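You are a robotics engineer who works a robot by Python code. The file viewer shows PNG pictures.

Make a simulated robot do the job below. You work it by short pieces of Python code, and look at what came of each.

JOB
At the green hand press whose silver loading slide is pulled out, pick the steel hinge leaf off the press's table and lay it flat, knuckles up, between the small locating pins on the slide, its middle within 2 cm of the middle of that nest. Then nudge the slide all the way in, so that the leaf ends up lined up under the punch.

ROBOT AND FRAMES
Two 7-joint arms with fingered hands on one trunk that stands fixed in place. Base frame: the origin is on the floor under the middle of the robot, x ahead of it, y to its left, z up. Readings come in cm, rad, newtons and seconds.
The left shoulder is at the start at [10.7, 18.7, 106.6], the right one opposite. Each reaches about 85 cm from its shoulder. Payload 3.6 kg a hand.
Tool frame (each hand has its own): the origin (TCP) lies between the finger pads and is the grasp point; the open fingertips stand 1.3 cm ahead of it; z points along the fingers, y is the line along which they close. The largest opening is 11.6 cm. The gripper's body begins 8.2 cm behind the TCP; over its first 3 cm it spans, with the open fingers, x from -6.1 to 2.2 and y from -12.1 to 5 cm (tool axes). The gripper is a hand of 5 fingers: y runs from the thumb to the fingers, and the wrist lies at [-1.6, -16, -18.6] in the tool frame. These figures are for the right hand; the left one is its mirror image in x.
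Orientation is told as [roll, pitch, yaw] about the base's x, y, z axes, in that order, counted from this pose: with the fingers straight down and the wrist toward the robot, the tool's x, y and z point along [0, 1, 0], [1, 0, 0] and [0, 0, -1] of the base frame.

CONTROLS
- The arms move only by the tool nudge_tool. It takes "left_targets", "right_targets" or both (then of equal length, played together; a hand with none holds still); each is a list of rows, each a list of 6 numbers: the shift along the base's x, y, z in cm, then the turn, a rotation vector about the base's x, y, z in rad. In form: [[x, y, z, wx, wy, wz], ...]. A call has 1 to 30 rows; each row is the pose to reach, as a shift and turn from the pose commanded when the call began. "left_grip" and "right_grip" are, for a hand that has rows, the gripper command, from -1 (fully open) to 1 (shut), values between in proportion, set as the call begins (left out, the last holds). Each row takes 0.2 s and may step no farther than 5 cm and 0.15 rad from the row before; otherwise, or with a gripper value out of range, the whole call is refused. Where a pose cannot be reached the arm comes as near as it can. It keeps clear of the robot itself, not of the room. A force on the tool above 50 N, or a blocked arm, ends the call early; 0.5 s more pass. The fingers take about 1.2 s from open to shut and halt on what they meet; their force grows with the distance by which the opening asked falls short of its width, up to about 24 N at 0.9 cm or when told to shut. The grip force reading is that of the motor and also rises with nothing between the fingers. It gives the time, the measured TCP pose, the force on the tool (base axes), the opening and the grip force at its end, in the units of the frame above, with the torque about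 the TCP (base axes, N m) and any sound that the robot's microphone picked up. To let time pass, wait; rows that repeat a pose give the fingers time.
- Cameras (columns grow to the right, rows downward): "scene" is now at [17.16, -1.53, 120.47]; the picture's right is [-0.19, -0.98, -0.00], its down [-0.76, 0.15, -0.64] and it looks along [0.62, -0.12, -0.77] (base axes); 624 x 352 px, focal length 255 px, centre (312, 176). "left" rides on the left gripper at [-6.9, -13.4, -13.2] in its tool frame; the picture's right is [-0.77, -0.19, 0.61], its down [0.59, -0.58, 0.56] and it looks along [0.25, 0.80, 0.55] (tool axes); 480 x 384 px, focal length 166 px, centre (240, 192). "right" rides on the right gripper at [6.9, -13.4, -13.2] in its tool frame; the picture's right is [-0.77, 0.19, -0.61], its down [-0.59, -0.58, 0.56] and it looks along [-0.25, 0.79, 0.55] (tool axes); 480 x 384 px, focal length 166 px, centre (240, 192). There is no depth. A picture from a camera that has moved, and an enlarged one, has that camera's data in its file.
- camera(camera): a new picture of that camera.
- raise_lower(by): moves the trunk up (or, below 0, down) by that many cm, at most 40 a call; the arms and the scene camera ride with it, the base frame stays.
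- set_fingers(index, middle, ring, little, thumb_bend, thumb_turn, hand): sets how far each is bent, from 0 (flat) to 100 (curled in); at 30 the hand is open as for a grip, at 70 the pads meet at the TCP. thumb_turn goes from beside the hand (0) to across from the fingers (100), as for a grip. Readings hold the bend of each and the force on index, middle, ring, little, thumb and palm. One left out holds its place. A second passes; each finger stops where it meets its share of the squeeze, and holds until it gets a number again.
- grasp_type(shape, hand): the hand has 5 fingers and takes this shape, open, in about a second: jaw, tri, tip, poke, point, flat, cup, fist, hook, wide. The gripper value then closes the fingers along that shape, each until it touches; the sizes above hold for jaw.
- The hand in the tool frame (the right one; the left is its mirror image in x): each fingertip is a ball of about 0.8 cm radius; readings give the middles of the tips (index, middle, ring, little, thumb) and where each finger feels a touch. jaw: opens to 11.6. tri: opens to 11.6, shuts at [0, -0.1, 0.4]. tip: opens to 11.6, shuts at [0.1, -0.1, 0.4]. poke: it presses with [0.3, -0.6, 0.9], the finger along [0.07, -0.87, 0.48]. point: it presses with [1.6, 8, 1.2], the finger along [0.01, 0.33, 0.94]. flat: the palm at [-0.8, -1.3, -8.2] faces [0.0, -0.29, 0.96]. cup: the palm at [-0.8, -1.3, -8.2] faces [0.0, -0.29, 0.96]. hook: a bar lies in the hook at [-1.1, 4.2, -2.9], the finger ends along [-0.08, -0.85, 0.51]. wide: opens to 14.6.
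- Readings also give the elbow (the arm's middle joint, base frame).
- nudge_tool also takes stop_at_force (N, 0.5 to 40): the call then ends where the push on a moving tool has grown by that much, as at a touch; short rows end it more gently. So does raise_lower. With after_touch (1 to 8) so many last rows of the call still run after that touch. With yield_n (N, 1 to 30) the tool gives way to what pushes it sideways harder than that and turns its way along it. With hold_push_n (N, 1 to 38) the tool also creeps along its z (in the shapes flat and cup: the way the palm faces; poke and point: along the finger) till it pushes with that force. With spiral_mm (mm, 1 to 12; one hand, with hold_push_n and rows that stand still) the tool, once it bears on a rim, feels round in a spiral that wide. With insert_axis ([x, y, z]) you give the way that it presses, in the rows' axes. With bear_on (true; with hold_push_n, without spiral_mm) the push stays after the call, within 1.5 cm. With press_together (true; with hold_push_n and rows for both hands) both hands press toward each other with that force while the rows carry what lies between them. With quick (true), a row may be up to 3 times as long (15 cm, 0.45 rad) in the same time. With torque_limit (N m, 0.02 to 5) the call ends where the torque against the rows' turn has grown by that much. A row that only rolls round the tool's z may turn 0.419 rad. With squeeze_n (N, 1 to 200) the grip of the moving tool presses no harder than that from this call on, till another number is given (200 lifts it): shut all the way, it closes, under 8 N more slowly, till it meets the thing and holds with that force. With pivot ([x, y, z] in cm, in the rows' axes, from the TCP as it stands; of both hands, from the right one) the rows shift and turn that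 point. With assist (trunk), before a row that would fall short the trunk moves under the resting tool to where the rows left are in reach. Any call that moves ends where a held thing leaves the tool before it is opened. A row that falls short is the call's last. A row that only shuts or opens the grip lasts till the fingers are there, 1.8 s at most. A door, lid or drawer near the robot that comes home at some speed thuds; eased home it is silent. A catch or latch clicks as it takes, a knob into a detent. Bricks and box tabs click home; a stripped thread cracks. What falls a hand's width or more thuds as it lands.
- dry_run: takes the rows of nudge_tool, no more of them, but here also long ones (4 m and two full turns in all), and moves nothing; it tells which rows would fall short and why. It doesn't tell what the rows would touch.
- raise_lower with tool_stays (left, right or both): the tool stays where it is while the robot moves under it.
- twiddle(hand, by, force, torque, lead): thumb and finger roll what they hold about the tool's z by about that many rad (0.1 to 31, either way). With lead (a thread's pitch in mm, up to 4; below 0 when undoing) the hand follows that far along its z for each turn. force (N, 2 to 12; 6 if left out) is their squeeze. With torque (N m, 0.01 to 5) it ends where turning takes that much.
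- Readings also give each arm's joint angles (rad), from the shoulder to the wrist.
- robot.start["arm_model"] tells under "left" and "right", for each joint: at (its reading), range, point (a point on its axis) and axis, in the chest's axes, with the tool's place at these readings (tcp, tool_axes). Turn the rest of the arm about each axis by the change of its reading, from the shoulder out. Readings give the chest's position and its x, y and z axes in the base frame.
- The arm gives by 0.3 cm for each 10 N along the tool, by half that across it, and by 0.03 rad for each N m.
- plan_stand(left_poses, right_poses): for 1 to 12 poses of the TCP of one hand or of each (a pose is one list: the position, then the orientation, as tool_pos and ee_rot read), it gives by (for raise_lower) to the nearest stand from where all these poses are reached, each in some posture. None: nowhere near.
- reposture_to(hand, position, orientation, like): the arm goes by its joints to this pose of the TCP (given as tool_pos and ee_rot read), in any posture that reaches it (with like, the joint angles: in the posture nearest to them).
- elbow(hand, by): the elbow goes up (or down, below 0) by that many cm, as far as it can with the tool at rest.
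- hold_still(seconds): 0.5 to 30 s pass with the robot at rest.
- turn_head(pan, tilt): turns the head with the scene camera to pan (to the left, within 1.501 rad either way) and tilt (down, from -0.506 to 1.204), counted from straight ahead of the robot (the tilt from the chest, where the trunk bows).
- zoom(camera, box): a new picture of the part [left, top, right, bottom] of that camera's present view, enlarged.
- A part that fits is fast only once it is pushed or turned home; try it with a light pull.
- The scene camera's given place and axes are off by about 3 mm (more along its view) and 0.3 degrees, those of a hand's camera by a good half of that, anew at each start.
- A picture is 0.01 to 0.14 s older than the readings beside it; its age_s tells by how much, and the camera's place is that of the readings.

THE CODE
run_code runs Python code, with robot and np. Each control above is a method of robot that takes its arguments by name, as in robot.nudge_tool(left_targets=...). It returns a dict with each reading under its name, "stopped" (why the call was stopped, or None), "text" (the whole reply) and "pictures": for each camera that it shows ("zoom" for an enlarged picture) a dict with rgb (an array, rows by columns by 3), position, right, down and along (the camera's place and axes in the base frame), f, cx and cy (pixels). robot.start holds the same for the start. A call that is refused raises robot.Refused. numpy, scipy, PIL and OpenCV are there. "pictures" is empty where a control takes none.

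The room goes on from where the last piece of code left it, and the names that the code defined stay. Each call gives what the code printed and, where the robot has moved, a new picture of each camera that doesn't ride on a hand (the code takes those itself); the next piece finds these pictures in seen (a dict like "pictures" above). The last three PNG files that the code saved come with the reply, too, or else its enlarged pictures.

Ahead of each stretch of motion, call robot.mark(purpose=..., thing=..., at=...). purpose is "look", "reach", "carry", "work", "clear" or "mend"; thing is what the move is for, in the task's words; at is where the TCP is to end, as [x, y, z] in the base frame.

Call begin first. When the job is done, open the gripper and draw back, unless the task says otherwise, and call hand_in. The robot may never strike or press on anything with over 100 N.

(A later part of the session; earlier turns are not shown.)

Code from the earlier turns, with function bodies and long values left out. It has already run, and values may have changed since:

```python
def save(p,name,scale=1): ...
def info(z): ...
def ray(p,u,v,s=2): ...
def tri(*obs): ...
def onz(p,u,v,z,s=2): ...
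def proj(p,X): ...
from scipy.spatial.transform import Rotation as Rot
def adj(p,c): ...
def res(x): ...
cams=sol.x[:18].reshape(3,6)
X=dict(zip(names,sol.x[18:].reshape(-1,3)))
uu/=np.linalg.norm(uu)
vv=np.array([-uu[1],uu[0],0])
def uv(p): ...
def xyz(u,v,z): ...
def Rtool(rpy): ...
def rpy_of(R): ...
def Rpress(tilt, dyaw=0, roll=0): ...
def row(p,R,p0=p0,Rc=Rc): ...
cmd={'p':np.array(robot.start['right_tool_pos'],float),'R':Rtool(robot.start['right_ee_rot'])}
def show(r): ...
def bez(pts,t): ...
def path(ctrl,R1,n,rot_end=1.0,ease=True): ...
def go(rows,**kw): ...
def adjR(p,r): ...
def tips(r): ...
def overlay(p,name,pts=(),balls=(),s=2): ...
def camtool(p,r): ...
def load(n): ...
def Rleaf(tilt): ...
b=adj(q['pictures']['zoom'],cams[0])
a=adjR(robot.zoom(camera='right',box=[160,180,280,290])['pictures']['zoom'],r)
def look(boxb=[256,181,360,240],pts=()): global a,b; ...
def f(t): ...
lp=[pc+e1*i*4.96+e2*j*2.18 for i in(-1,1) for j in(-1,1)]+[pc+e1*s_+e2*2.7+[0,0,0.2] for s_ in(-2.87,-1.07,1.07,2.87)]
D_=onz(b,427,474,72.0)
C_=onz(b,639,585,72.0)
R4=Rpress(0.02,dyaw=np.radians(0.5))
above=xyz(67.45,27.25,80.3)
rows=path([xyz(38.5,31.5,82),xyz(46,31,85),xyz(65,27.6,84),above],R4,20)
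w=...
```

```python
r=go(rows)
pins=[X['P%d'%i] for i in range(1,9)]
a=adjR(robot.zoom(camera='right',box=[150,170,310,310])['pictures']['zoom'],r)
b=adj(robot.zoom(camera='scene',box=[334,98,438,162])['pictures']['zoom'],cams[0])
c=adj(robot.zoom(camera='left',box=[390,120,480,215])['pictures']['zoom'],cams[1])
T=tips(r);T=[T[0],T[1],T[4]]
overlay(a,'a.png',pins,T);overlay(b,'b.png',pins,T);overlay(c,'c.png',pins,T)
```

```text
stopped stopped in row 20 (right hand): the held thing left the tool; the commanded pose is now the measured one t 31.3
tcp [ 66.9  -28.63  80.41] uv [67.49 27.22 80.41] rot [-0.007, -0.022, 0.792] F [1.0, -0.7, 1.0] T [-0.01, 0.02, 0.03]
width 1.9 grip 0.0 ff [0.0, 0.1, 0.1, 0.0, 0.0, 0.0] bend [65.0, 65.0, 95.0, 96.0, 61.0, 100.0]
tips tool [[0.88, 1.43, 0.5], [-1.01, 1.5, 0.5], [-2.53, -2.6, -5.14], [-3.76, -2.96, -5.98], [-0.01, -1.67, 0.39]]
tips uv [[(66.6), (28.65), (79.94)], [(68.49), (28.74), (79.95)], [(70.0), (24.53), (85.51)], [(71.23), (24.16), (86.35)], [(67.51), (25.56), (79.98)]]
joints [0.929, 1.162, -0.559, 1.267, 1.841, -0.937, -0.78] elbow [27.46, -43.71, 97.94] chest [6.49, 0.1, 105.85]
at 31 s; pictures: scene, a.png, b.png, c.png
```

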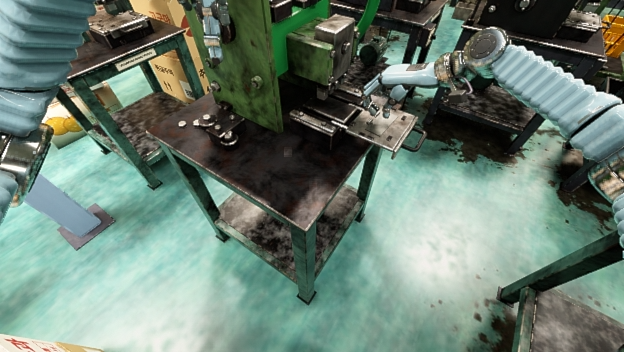

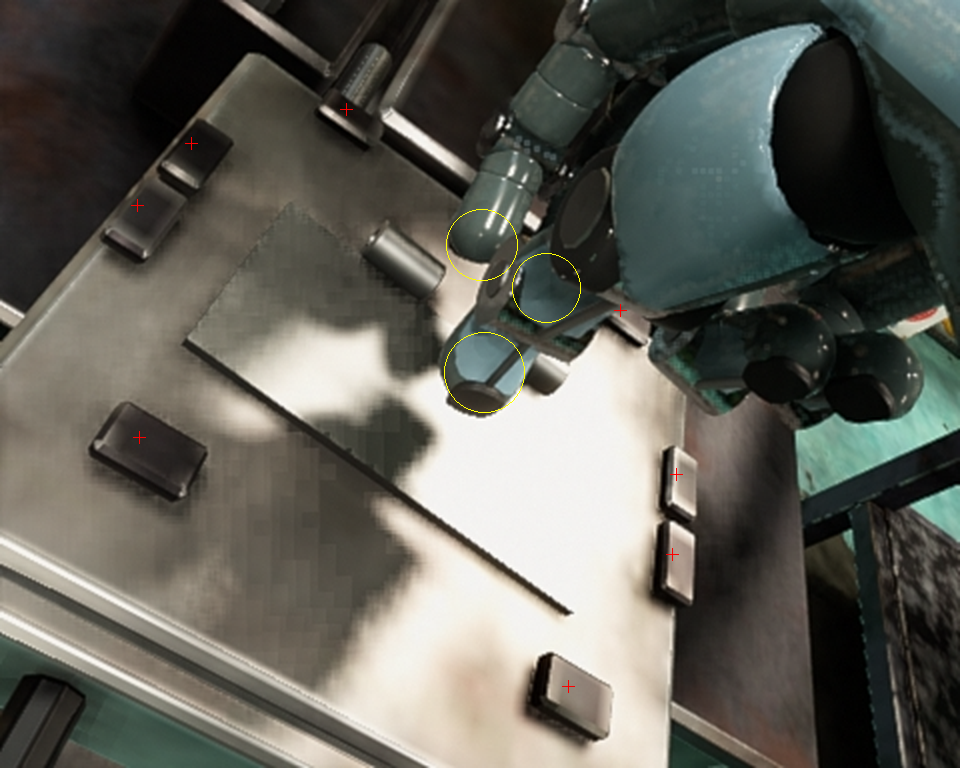

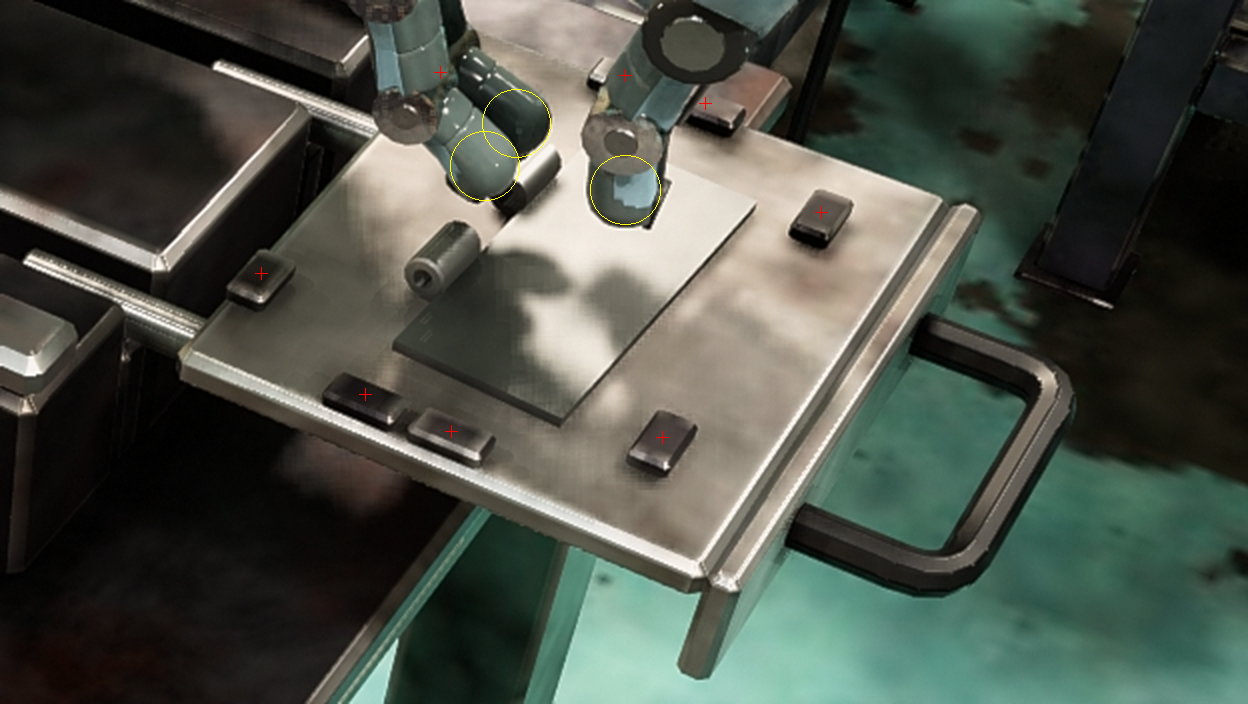

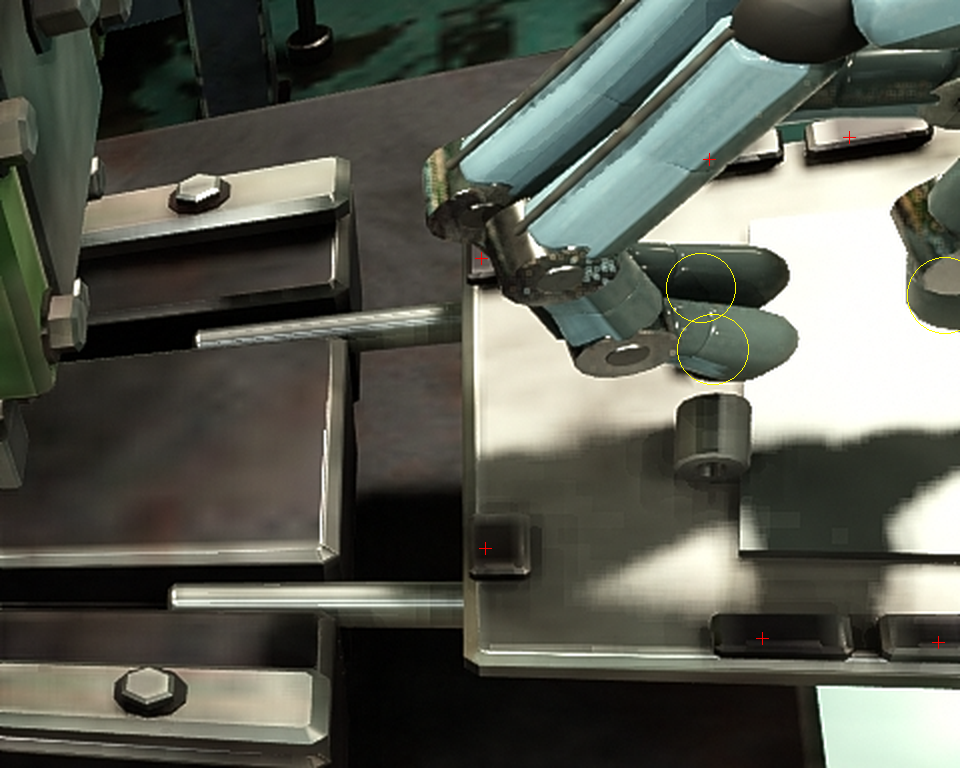

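```python
print(r['text'][r['text'].find('right_tool_pos'):])
zl=77.36+0.3
D_=onz(b,393,344,zl);C_=onz(b,559,418,zl);B_=onz(b,756,203,zl)
print(uv(D_),uv(C_),uv(B_),np.linalg.norm(B_-C_),np.linalg.norm(D_-C_))
mid=(D_+B_)/2;w=B_-C_;print('plate centre',uv(mid),'yaw',np.degrees(np.arctan2(w@vv,w@uu)))
nest=np.mean(pins,axis=0);print('nest',uv(nest),'offset',uv(mid-nest))
# hand camera, against the pins in the same picture
pa=[onz(a,*q_,77.84) for q_ in [(195,152),(146,215),(148,447),(573,692),(681,482),(677,560)]]
print([uv(p_) for p_ in pa]);print(uv(onz(a,291,202,zl)),uv(onz(a,187,338,zl)),uv(onz(a,573,611,zl)))
```

```text
right_tool_pos: [66.9, -28.63, 80.41]
right_ee_rot: [-0.007, -0.022, 0.792]
right_ft_force: [1.0, -0.7, 1.0]
right_torque: [-0.01, 0.02, 0.03]
right_width: 1.9
right_grasp_force: 0.0
right_shape: tri
right_bend: [65.0, 65.0, 95.0, 96.0, 61.0, 100.0]
right_finger forces: [0.0, 0.1, 0.1, 0.0, 0.0, 0.0]
right_fingertips: [[0.88, 1.43, 0.5], [-1.01, 1.5, 0.5], [-2.53, -2.6, -5.14], [-3.76, -2.96, -5.98], [-0.01, -1.67, 0.39]]
right_joint angles: [0.929, 1.162, -0.559, 1.267, 1.841, -0.937, -0.78]
right_elbow: [27.46, -43.71, 97.94]
right joints allow a turn about the tool's z of: [0.175, -0.349]
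trunk travel left (down, up): [-25.0, 51.2]
chest position: [6.49, 0.1, 105.85]
chest axes: [[0.977, 0.0001, -0.2134], [0.0, 1.0, 0.0005], [0.2134, -0.0004, 0.977]]
head pan, tilt: [-0.195, 0.88]
stopped in row 20 (right hand): the held thing left the tool; the commanded pose is now the measured one
[62.32 28.49 77.66] [62.11 24.25 77.66] [71.94 23.55 77.66] 9.85535403165407 4.251582578154189
plate centre [67.13 26.02 77.66] yaw -4.078080386199455
nest [67.46 27.1  77.83] offset [-0.33 -1.08 -0.17]
[array([60.37, 28.01, 77.84]), array([60.4 , 25.92, 77.84]), array([62.82, 21.96, 77.84]), array([72.38, 22.01, 77.84]), array([74.91, 28.1 , 77.84]), array([74.92, 25.99, 77.84])]
[62.72 28.57 77.66] [62.4  24.22 77.66] [72.24 23.58 77.66]
at 31 s; pictures: none, as the robot has not moved
```

```python
b=adj(robot.zoom(camera='scene',box=[334,70,438,134])['pictures']['zoom'],cams[0])
c=adj(robot.zoom(camera='left',box=[400,115,480,185])['pictures']['zoom'],cams[1])
overlay(b,'b.png');overlay(c,'c.png')
```

```text
at 32 s; pictures: b.png, c.png
```

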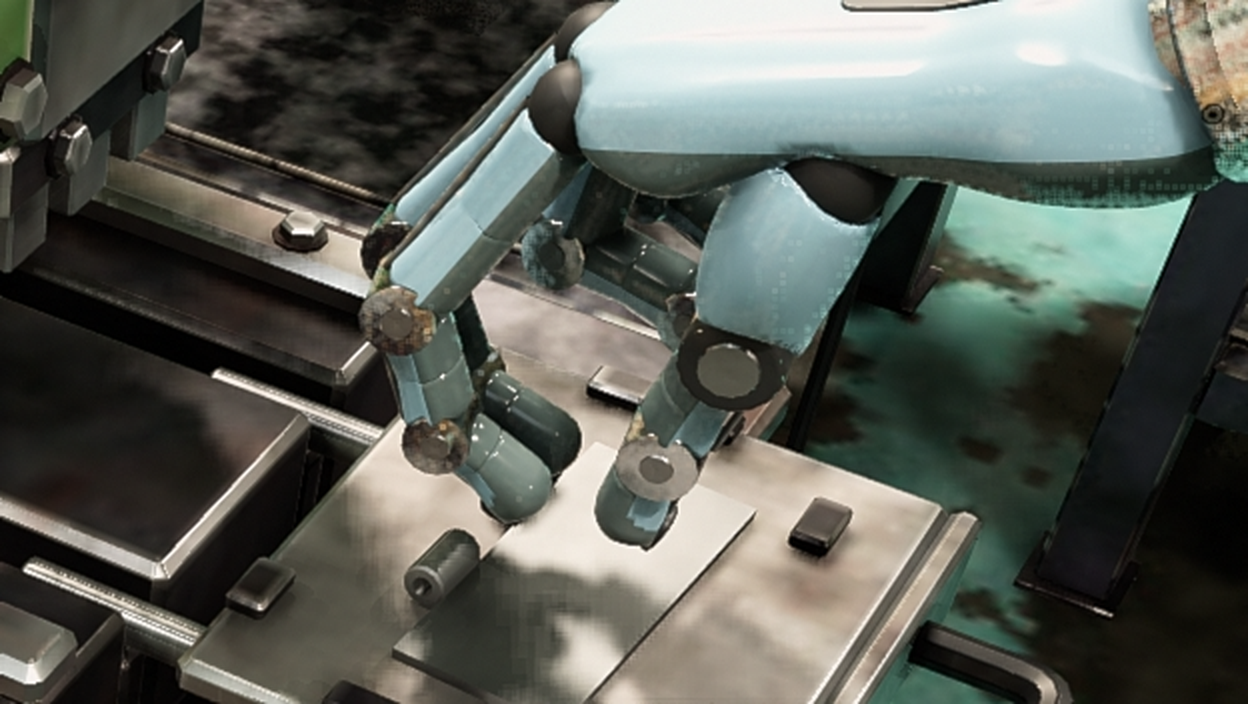

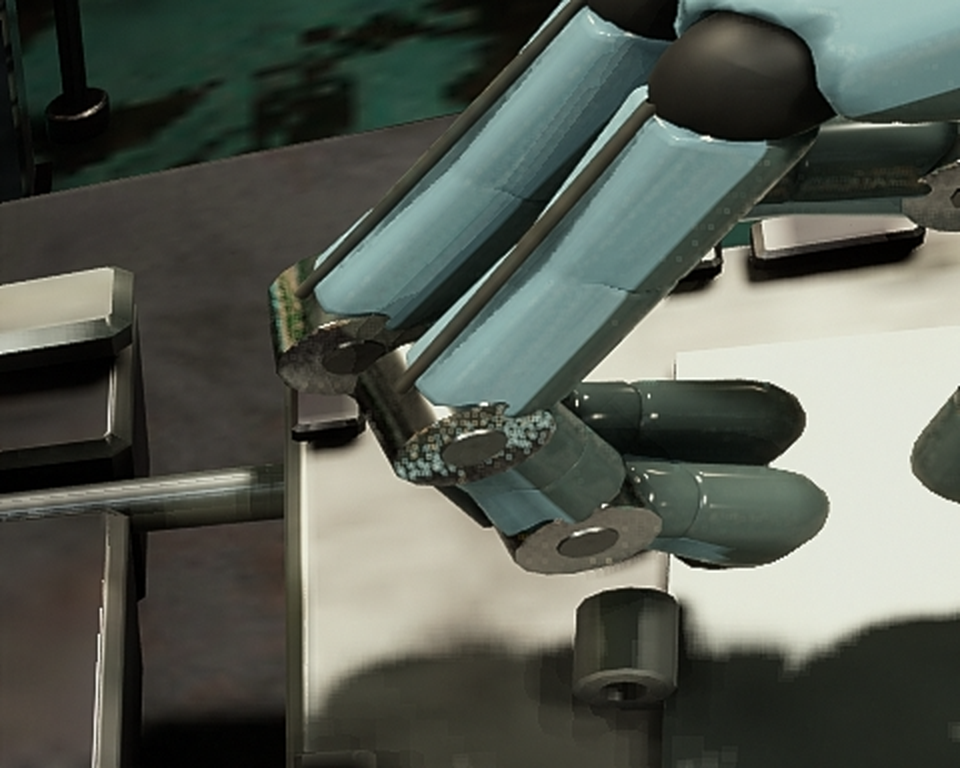

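```python
pt=np.array(r['right_tool_pos']);Rt=Rtool(r['right_ee_rot'])
J={}
for n,o in {'DIP':[(b,433,447),(c,587,541)],'PIP':[(b,395,321),(c,476,446)],'tip':[(b,517,488),(c,778,515)]}.items():
    x,e=tri(*o);J[n]=Rt.T@(x-pt);print(n,uv(x),e,'tool',J[n])
for tilt in (0.3,0.4,0.5):
    R5=Rpress(tilt)
    print(tilt,{n:uv(R5@J[n]) for n in J},'thumb',uv(R5@np.array([0,-1.5,0.4])),'wrist',uv(R5@np.array([-1.6,-16,-18.6])),'cam',uv(R5@np.array([6.9,-13.4,-13.2])))
```

```text
DIP [64.81 29.29 81.6 ] [0.14 0.14] tool [ 2.65  2.12 -1.17]
PIP [64.28 30.54 84.71] [0.13 0.13] tool [ 3.15  3.44 -4.24]
tip [65.61 27.38 80.83] [0.2 0.2] tool [ 1.87  0.18 -0.43]
0.3 {'DIP': array([-2.65,  1.68,  1.74]), 'PIP': array([-3.15,  2.03,  5.07]), 'tip': array([-1.87,  0.05,  0.46])} thumb [-0.   -1.31 -0.83] wrist [  1.6  -20.78  13.04] cam [ -6.9  -16.7    8.65]
0.4 {'DIP': array([-2.65,  1.5 ,  1.9 ]), 'PIP': array([-3.15,  1.52,  5.25]), 'tip': array([-1.87,  0.  ,  0.47])} thumb [-0.   -1.23 -0.95] wrist [  1.6  -21.98  10.9 ] cam [ -6.9  -17.48   6.94]
0.5 {'DIP': array([-2.65,  1.3 ,  2.04]), 'PIP': array([-3.15,  0.98,  5.37]), 'tip': array([-1.87, -0.04,  0.46])} thumb [ 0.   -1.12 -1.07] wrist [  1.6  -22.96   8.65] cam [ -6.9  -18.09   5.16]
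at 32 s; pictures: none, as the robot has not moved
```

```python
R5=Rpress(0.35)
start=xyz(67.5,9.9,72.9)
rows=path([xyz(67.5,25,83.5),xyz(67.5,8,84),xyz(67.5,8,79),start],R5,14,0.8)
body={'thumb':(0,-1.6,0.4),'tip':(0,1.4,0.5),'DIP':(0,3.2,-0.8),'PIP':(0,4.4,-3.6)}
for w in rows:
    p=cmd['p']+w[:3];R=Rot.from_rotvec(w[3:]).as_matrix()@cmd['R']
    Q={k:uv(p+R@np.array(v)) for k,v in body.items()}
    print(uv(p),'to bar',np.array([np.hypot(q[1]-15.35,q[2]-76.1)-1.4 for q in Q.values()]),'low',round(min(q[2] for q in Q.values())-0.8,1))
rv=rows[-1][3:]
print(robot.dry_run(right_targets=rows+[list(np.array(rows[-1][:3])+vv*k)+rv for k in(4,8,12,15,18)])['text'])
```

```text
[67.49 27.01 80.65] to bar [ 9.48 12.3  14.4  16.57] low 79.4
[67.49 26.25 81.17] to bar [ 8.99 11.76 13.89 16.13] low 79.9
[67.49 24.85 81.73] to bar [ 8.03 10.72 12.88 15.23] low 80.4
[67.49 22.9  82.17] to bar [ 6.74  9.27 11.46 13.95] low 80.8
[67.5  20.53 82.43] to bar [ 5.36  7.59  9.8  12.46] low 81.0
[67.5  17.86 82.44] to bar [ 4.31  5.91  8.11 10.96] low 80.9
[67.5  15.08 82.1 ] to bar [4.09 4.58 6.6  9.62] low 80.5
[67.5  12.41 81.26] to bar [4.74 3.88 5.43 8.46] low 79.6
[67.5  10.26 79.71] to bar [5.63 3.67 4.44 7.25] low 78.0
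[67.5   9.27 77.56] to bar [6.07 3.42 3.28 5.66] low 75.9
[67.5   9.26 75.57] to bar [6.19 3.23 2.21 4.  ] low 73.8
[67.5   9.56 74.1 ] to bar [6.33 3.34 1.67 2.69] low 72.4
[67.5   9.81 73.2 ] to bar [6.5  3.58 1.6  1.91] low 71.5
[67.5  9.9 72.9] to bar [6.57 3.69 1.64 1.66] low 71.2
every row is in reach
right fingertips at the last pose, as now bent (base frame): [[67.1, -27.0, 72.7], [68.5, -28.3, 72.8], [66.2, -32.9, 76.8], [66.5, -34.1, 77.6], [66.2, -29.3, 71.7]]
at 32 s; pictures: scene
```

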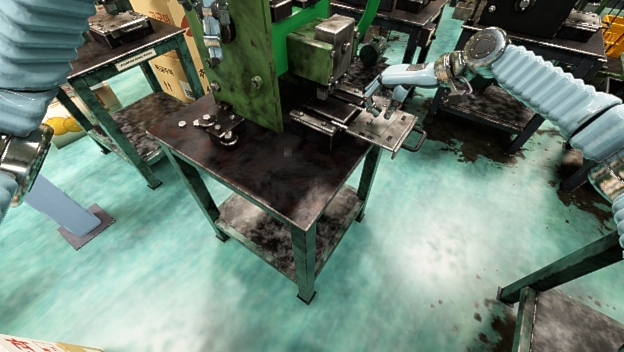

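```python
robot.mark(purpose='reach',thing='handle of the loading slide',at=[float(x) for x in start])
r=go(rows,right_grip=0.75)
b=adj(robot.zoom(camera='scene',box=[340,95,470,175])['pictures']['zoom'],cams[0])
a=adjR(robot.camera(camera='right')['pictures']['right'],r)
T=tips(r);T=[T[0],T[1],T[4]]
overlay(a,'a.png',[],T);overlay(b,'b.png',[],T)
```

```text
stopped None t 35.7
tcp [ 54.61 -40.79  72.89] uv [67.43  9.93 72.89] rot [0.004, -0.355, 0.784] F [0.6, -0.5, 0.1] T [0.0, -0.02, 0.01]
width 1.3 grip 0.0 ff [0.0, 0.1, 0.1, 0.0, 0.0, 0.0] bend [65.0, 65.0, 95.0, 96.0, 64.0, 100.0]
tips tool [[0.88, 1.43, 0.5], [-1.01, 1.5, 0.5], [-2.53, -2.6, -5.14], [-3.61, -2.87, -6.04], [0.01, -1.62, 0.45]]
tips uv [[(66.55), (11.44), (72.92)], [(68.44), (11.51), (72.94)], [(69.99), (5.71), (76.8)], [(71.07), (5.15), (77.54)], [(67.42), (8.57), (71.91)]]
joints [0.257, 1.086, 0.003, 1.154, 2.327, -1.059, -1.541] elbow [14.14, -46.28, 90.78] chest [6.52, -0.04, 105.85]
at 36 s; pictures: scene, a.png, b.png
```

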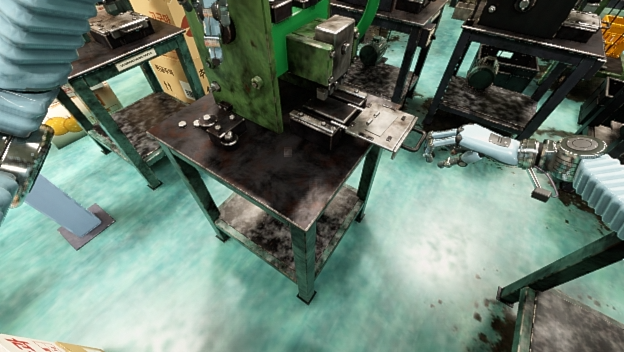

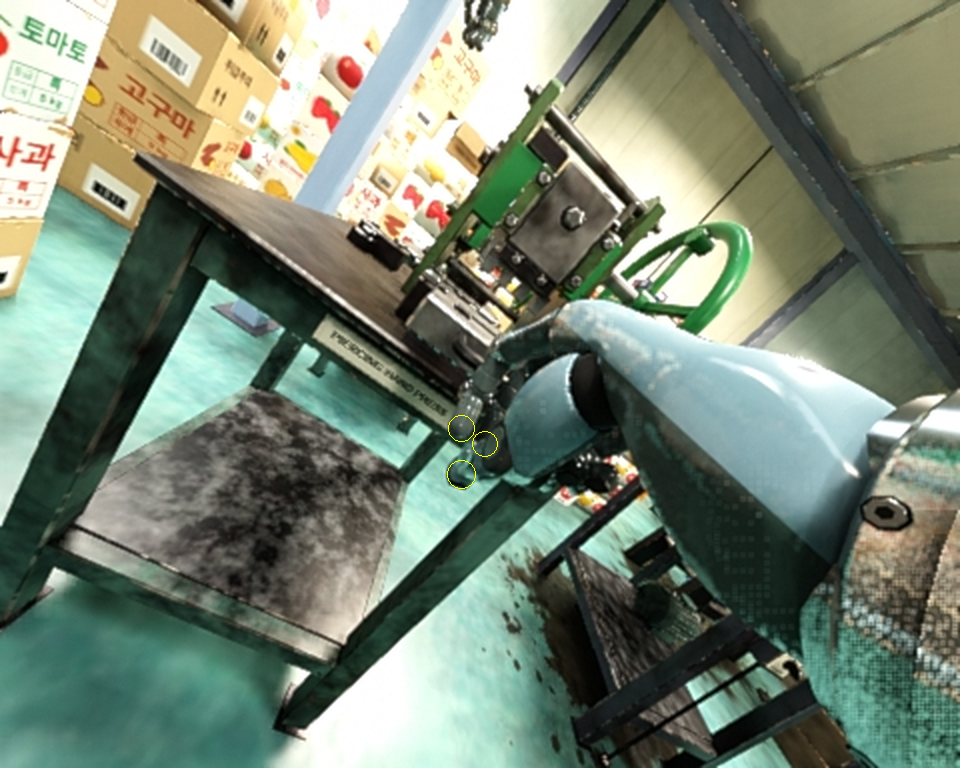

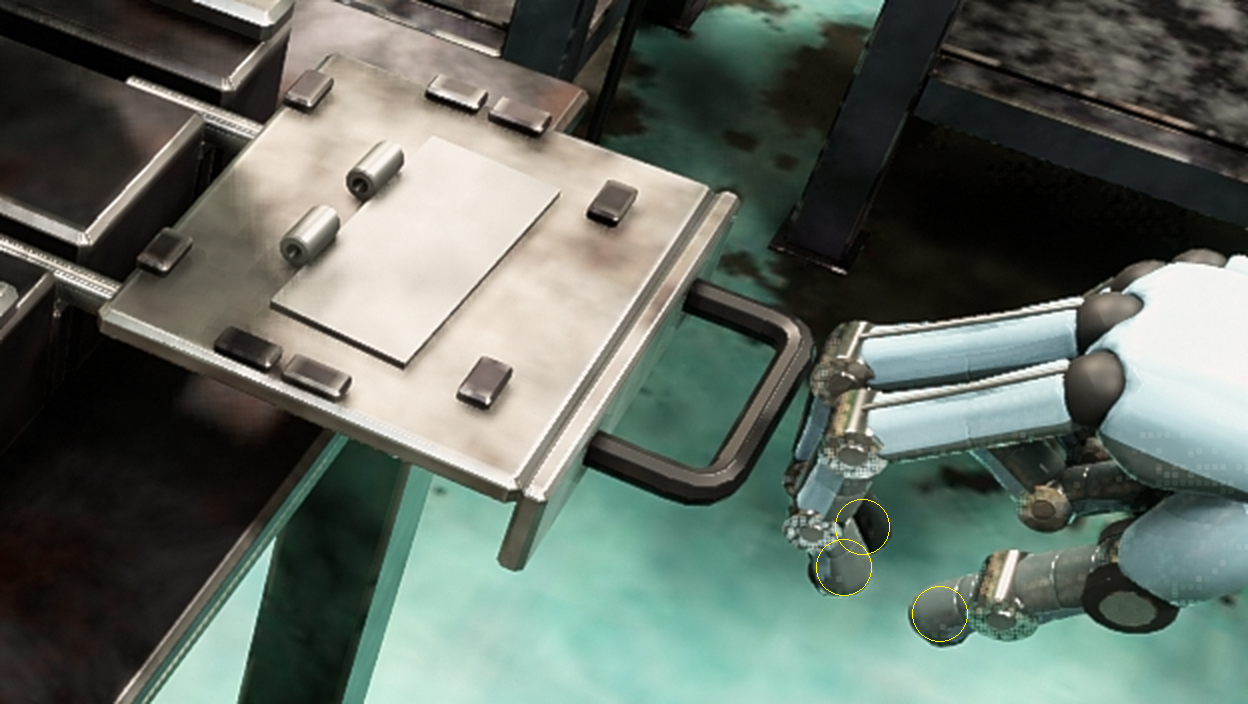

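```python
robot.mark(purpose='work',thing='loading slide',at=[float(x) for x in xyz(67.5,26.3,72.9)])
ds=[0.4,1.0]+list(np.arange(2,14.1,1.0))+[14.5,14.9,15.2,15.5,15.8,16.05,16.3,16.55,16.8,17.05,17.3,17.55,17.8]
rows=[[float(x) for x in list(vv*k)+[0,0,0]] for k in ds];print(len(rows))
r=go(rows,stop_at_force=12)
print(r['text'][r['text'].find('right_tool_pos'):])
b=adj(robot.zoom(camera='scene',box=[285,70,400,150])['pictures']['zoom'],cams[0])
c=adj(robot.zoom(camera='left',box=[320,120,450,230])['pictures']['zoom'],cams[1])
overlay(b,'b.png');overlay(c,'c.png')
```

```text
28
stopped stopped in row 25 (right hand): the force on the tool changed by as much as was asked; the commanded pose now lies on the row's line, as far along as the tool got t 43.8
tcp [ 65.89 -29.65  73.04] uv [67.5  25.78 73.04] rot [0.0, -0.363, 0.782] F [-8.3, -7.5, 1.4] T [0.28, -0.32, -0.07]
width 1.24 grip 0.1 ff [0.0, 11.5, 0.0, 0.0, 0.0, 0.0] bend [65.0, 66.0, 95.0, 96.0, 66.0, 100.0]
tips tool [[0.88, 1.43, 0.5], [-1.01, 1.23, 0.5], [-2.53, -2.6, -5.14], [-3.61, -2.87, -6.04], [0.01, -1.62, 0.45]]
tips uv [[(66.62), (27.3), (73.08)], [(68.51), (27.11), (73.01)], [(70.02), (21.53), (76.92)], [(71.1), (20.95), (77.67)], [(67.49), (24.43), (72.04)]]
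joints [0.614, 0.932, -0.241, 1.11, 2.124, -0.86, -1.356] elbow [23.57, -41.97, 88.71] chest [6.34, -0.1, 105.7]
right_touch: [-, [-0.82, 5.0, -1.23], -, -, -]
heard: click
right_tool_pos: [65.89, -29.65, 73.04]
right_ee_rot: [0.0, -0.363, 0.782]
right_ft_force: [-8.3, -7.5, 1.4]
right_torque: [0.28, -0.32, -0.07]
right_width: 1.24
right_grasp_force: 0.1
right_shape: tri
right_bend: [65.0, 66.0, 95.0, 96.0, 66.0, 100.0]
right_finger forces: [0.0, 11.5, 0.0, 0.0, 0.0, 0.0]
right_fingertips: [[0.88, 1.43, 0.5], [-1.01, 1.23, 0.5], [-2.53, -2.6, -5.14], [-3.61, -2.87, -6.04], [0.01, -1.62, 0.45]]
right_touch: [-, [-0.82, 5.0, -1.23], -, -, -]
right_joint angles: [0.614, 0.932, -0.241, 1.11, 2.124, -0.86, -1.356]
right_elbow: [23.57, -41.97, 88.71]
right joints allow a turn about the tool's z of: [0.349, -0.349]
trunk travel left (down, up): [-25.0, 51.3]
chest position: [6.34, -0.1, 105.7]
chest axes: [[0.977, -0.0005, -0.2131], [0.0008, 1.0, 0.0012], [0.2131, -0.0013, 0.977]]
head pan, tilt: [-0.195, 0.88]
heard: click
stopped in row 25 (right hand): the force on the tool changed by as much as was asked; the commanded pose now lies on the row's line, as far along as the tool got
at 44 s; pictures: scene, b.png, c.png
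```

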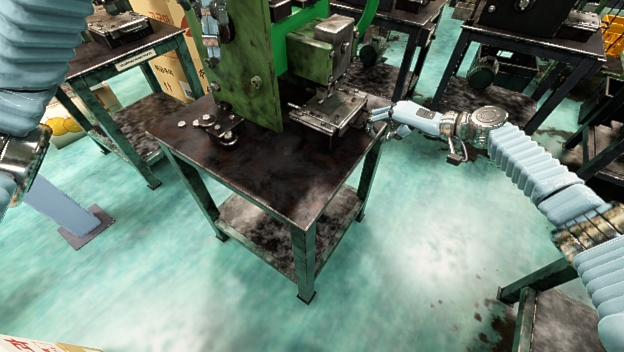

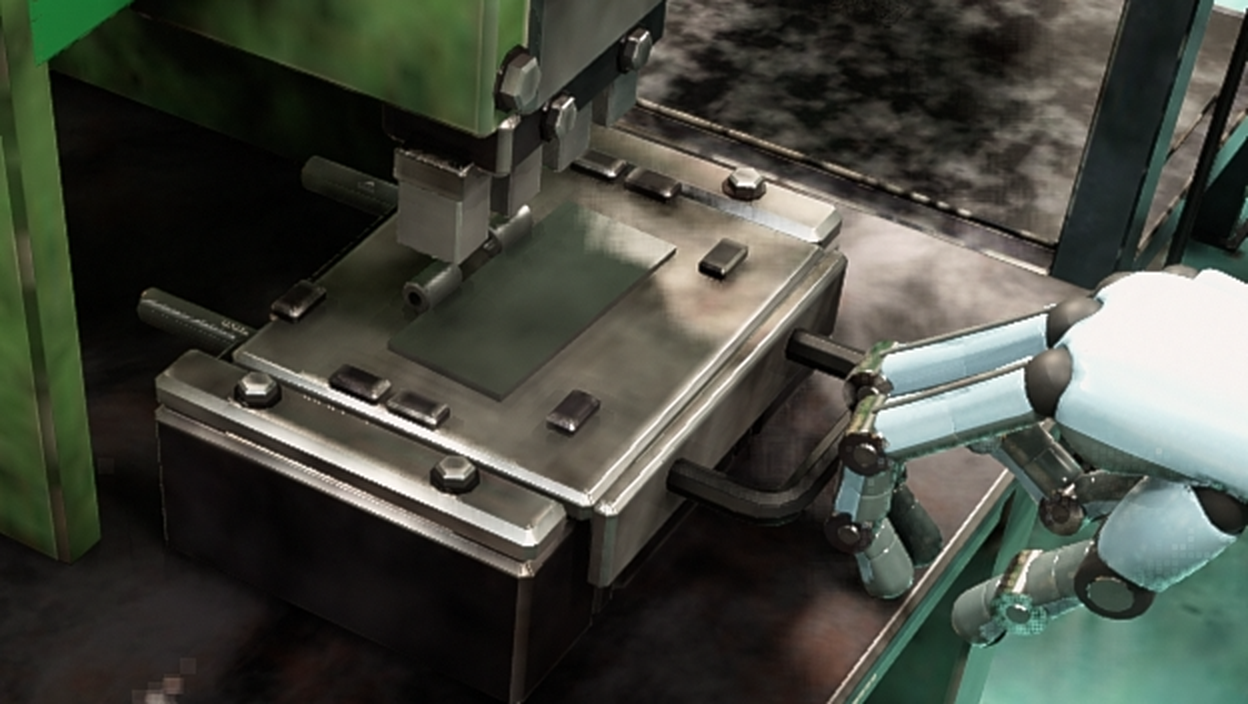

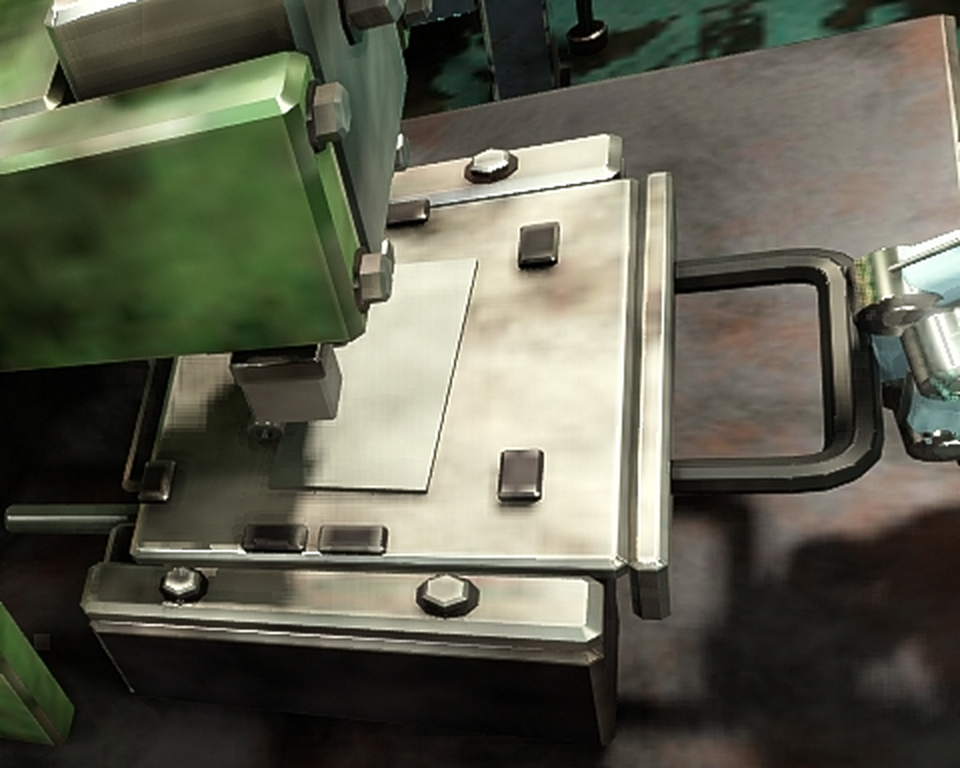

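```python
q={k:uv(onz(b,*w,77.84)) for k,w in {'P2':(298,297),'P5':(360,380),'P6':(418,404),'P8':(574,408),'P7':(723,256),'P4':(652,180)}.items()}
for k in q: print(k,q[k],'travel',q[k]-uv(X[k]))
D_=onz(b,388,342,zl);C_=onz(b,501,394,zl);B_=onz(b,677,248,zl)
print('leaf',uv(D_),uv(C_),uv(B_),'centre',uv((D_+B_)/2))
print('punch corner now',uv(onz(b,458,265,81.65)),'(was 62.1, 40.81)')
print('front plate',uv(onz(b,606,508,77.15)),'rail end',uv(onz(b,531,540,77.6)))
print('left cam: plate',uv(onz(c,651,565,77.15)),'slide corner',uv(onz(c,620,558,77.36)),'block corner',uv(onz(c,600,650,76.4)))
```

```text
P2 [62.67 47.08 77.84] travel [ 0.01 14.93  0.  ]
P5 [60.2  43.03 77.84] travel [ 0.01 14.87  0.01]
P6 [60.2  40.91 77.84] travel [ 0.03 14.91  0.  ]
P8 [62.66 36.88 77.84] travel [ 0.04 14.86  0.01]
P7 [72.19 36.9  77.84] travel [-0.06 14.85  0.01]
P4 [74.78 40.98 77.84] travel [-0.01 14.9   0.01]
leaf [62.49 43.52 77.66] [62.22 39.2  77.66] [72.   38.47 77.66] centre [67.25 41.   77.66]
punch corner now [62.13 40.84 81.65] (was 62.1, 40.81)
front plate [59.92 34.12 77.15] rail end [57.   34.96 77.6 ]
left cam: plate [59.78 33.94 77.15] slide corner [59.86 34.56 77.36] block corner [57.34 34.95 76.4 ]
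at 44 s; pictures: none, as the robot has not moved
```

```python
end=xyz(67.5,11,81)
robot.mark(purpose='clear',thing='loading slide',at=[float(x) for x in end])
rows=[[float(x) for x in list(-vv*k+np.array([0,0,z_]))+[0,0,0]] for k,z_ in((0.7,0),(2.2,0.1),(4.0,0.4),(5.5,0.9))]
r=go(rows)
r=go(path([cmd['p']-vv*5+np.array([0,0,1.5]),end],cmd['R'],7),right_grip=-1)
b=adj(robot.zoom(camera='scene',box=[285,70,400,150])['pictures']['zoom'],cams[0])
a=adjR(robot.zoom(camera='right',box=[170,110,280,210])['pictures']['zoom'],r)
overlay(b,'b.png');overlay(a,'a.png')
```

```text
stopped None t 45.1
tcp [ 61.99 -33.34  73.89] uv [67.36 20.42 73.89] rot [0.003, -0.353, 0.784] F [-1.1, -0.5, 0.2] T [-0.04, 0.02, 0.03]
width 1.32 grip 0.1 ff [0.0, 0.1, 0.0, 0.0, 0.1, 0.0] bend [65.0, 65.0, 95.0, 96.0, 64.0, 100.0]
tips tool [[0.88, 1.43, 0.5], [-0.87, 1.57, 0.47], [-2.53, -2.6, -5.14], [-3.61, -2.87, -6.04], [0.01, -1.62, 0.45]]
tips uv [[(66.48), (21.93), (73.92)], [(68.23), (22.05), (73.99)], [(69.91), (16.2), (77.81)], [(70.99), (15.64), (78.56)], [(67.35), (19.05), (72.91)]]
joints [0.478, 1.012, -0.143, 1.196, 2.171, -0.911, -1.365] elbow [19.58, -44.45, 89.66] chest [6.5, -0.07, 105.69]
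stopped None t 46.9
tcp [ 55.52 -39.98  80.92] uv [67.5  11.15 80.92] rot [0.002, -0.352, 0.786] F [-0.1, 0.2, 0.5] T [-0.04, 0.0, -0.03]
width 11.55 grip 0.1 ff [0.0, 0.0, 0.0, 0.0, 0.0, 0.1] bend [30.0, 30.0, 95.0, 96.0, 30.0, 98.0]
tips tool [[0.94, 6.61, 0.44], [-0.9, 6.58, 0.44], [-2.53, -2.6, -5.14], [-3.61, -2.87, -6.04], [0.04, -6.73, 0.39]]
tips uv [[(66.54), (17.5), (82.79)], [(68.38), (17.48), (82.77)], [(70.06), (6.94), (84.84)], [(71.14), (6.38), (85.59)], [(67.48), (4.96), (78.23)]]
joints [0.223, 1.213, 0.086, 1.337, 2.323, -1.012, -1.328] elbow [13.48, -48.36, 94.31] chest [6.38, -0.03, 105.67]
at 47 s; pictures: scene, b.png, a.png
```

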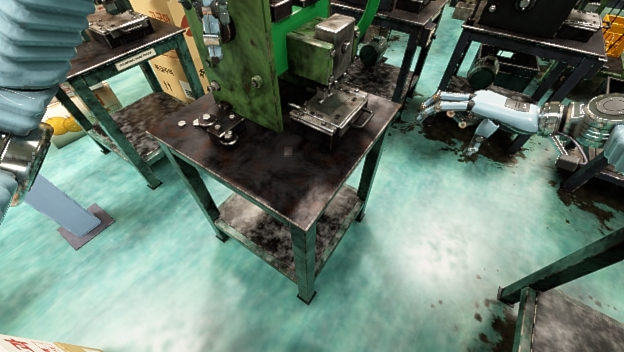

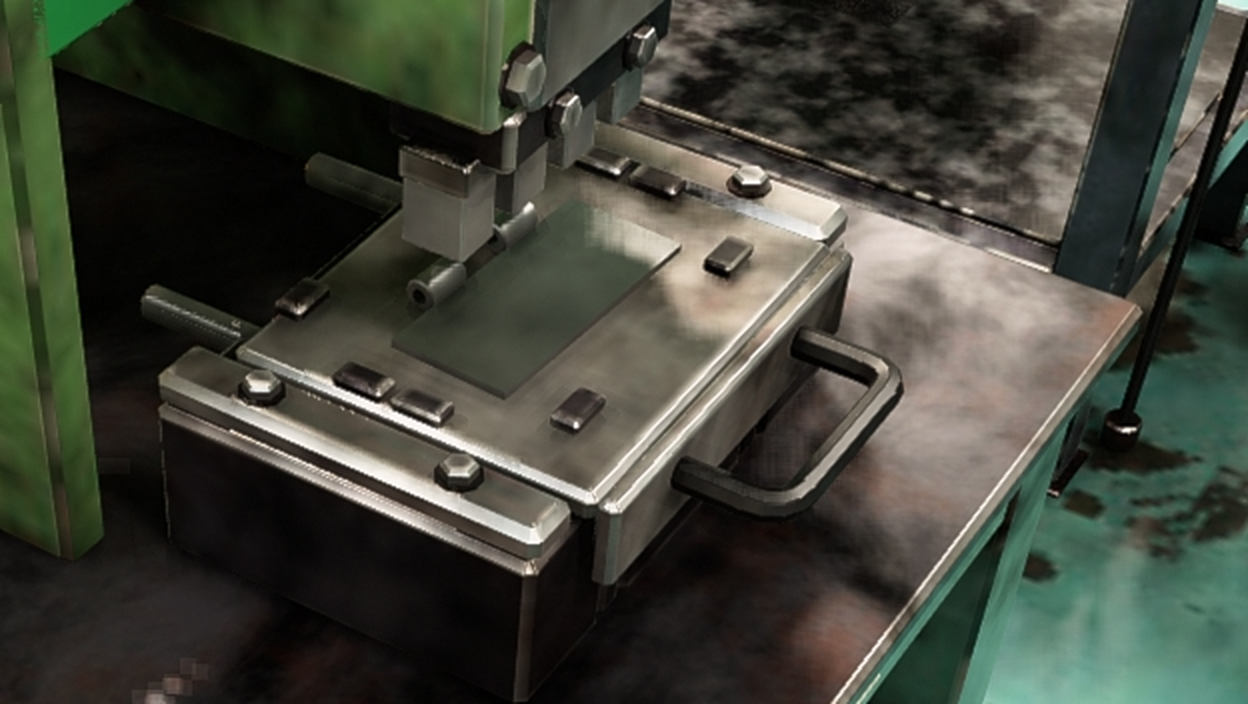

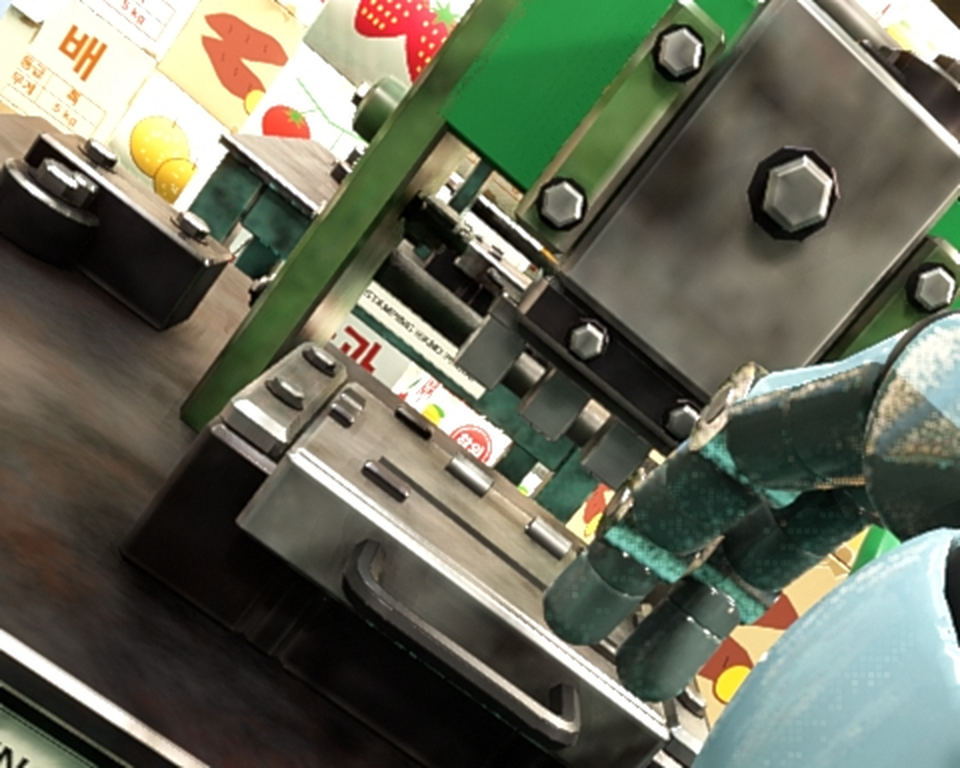

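Request:
hand_in()

```text
Handed in.
```

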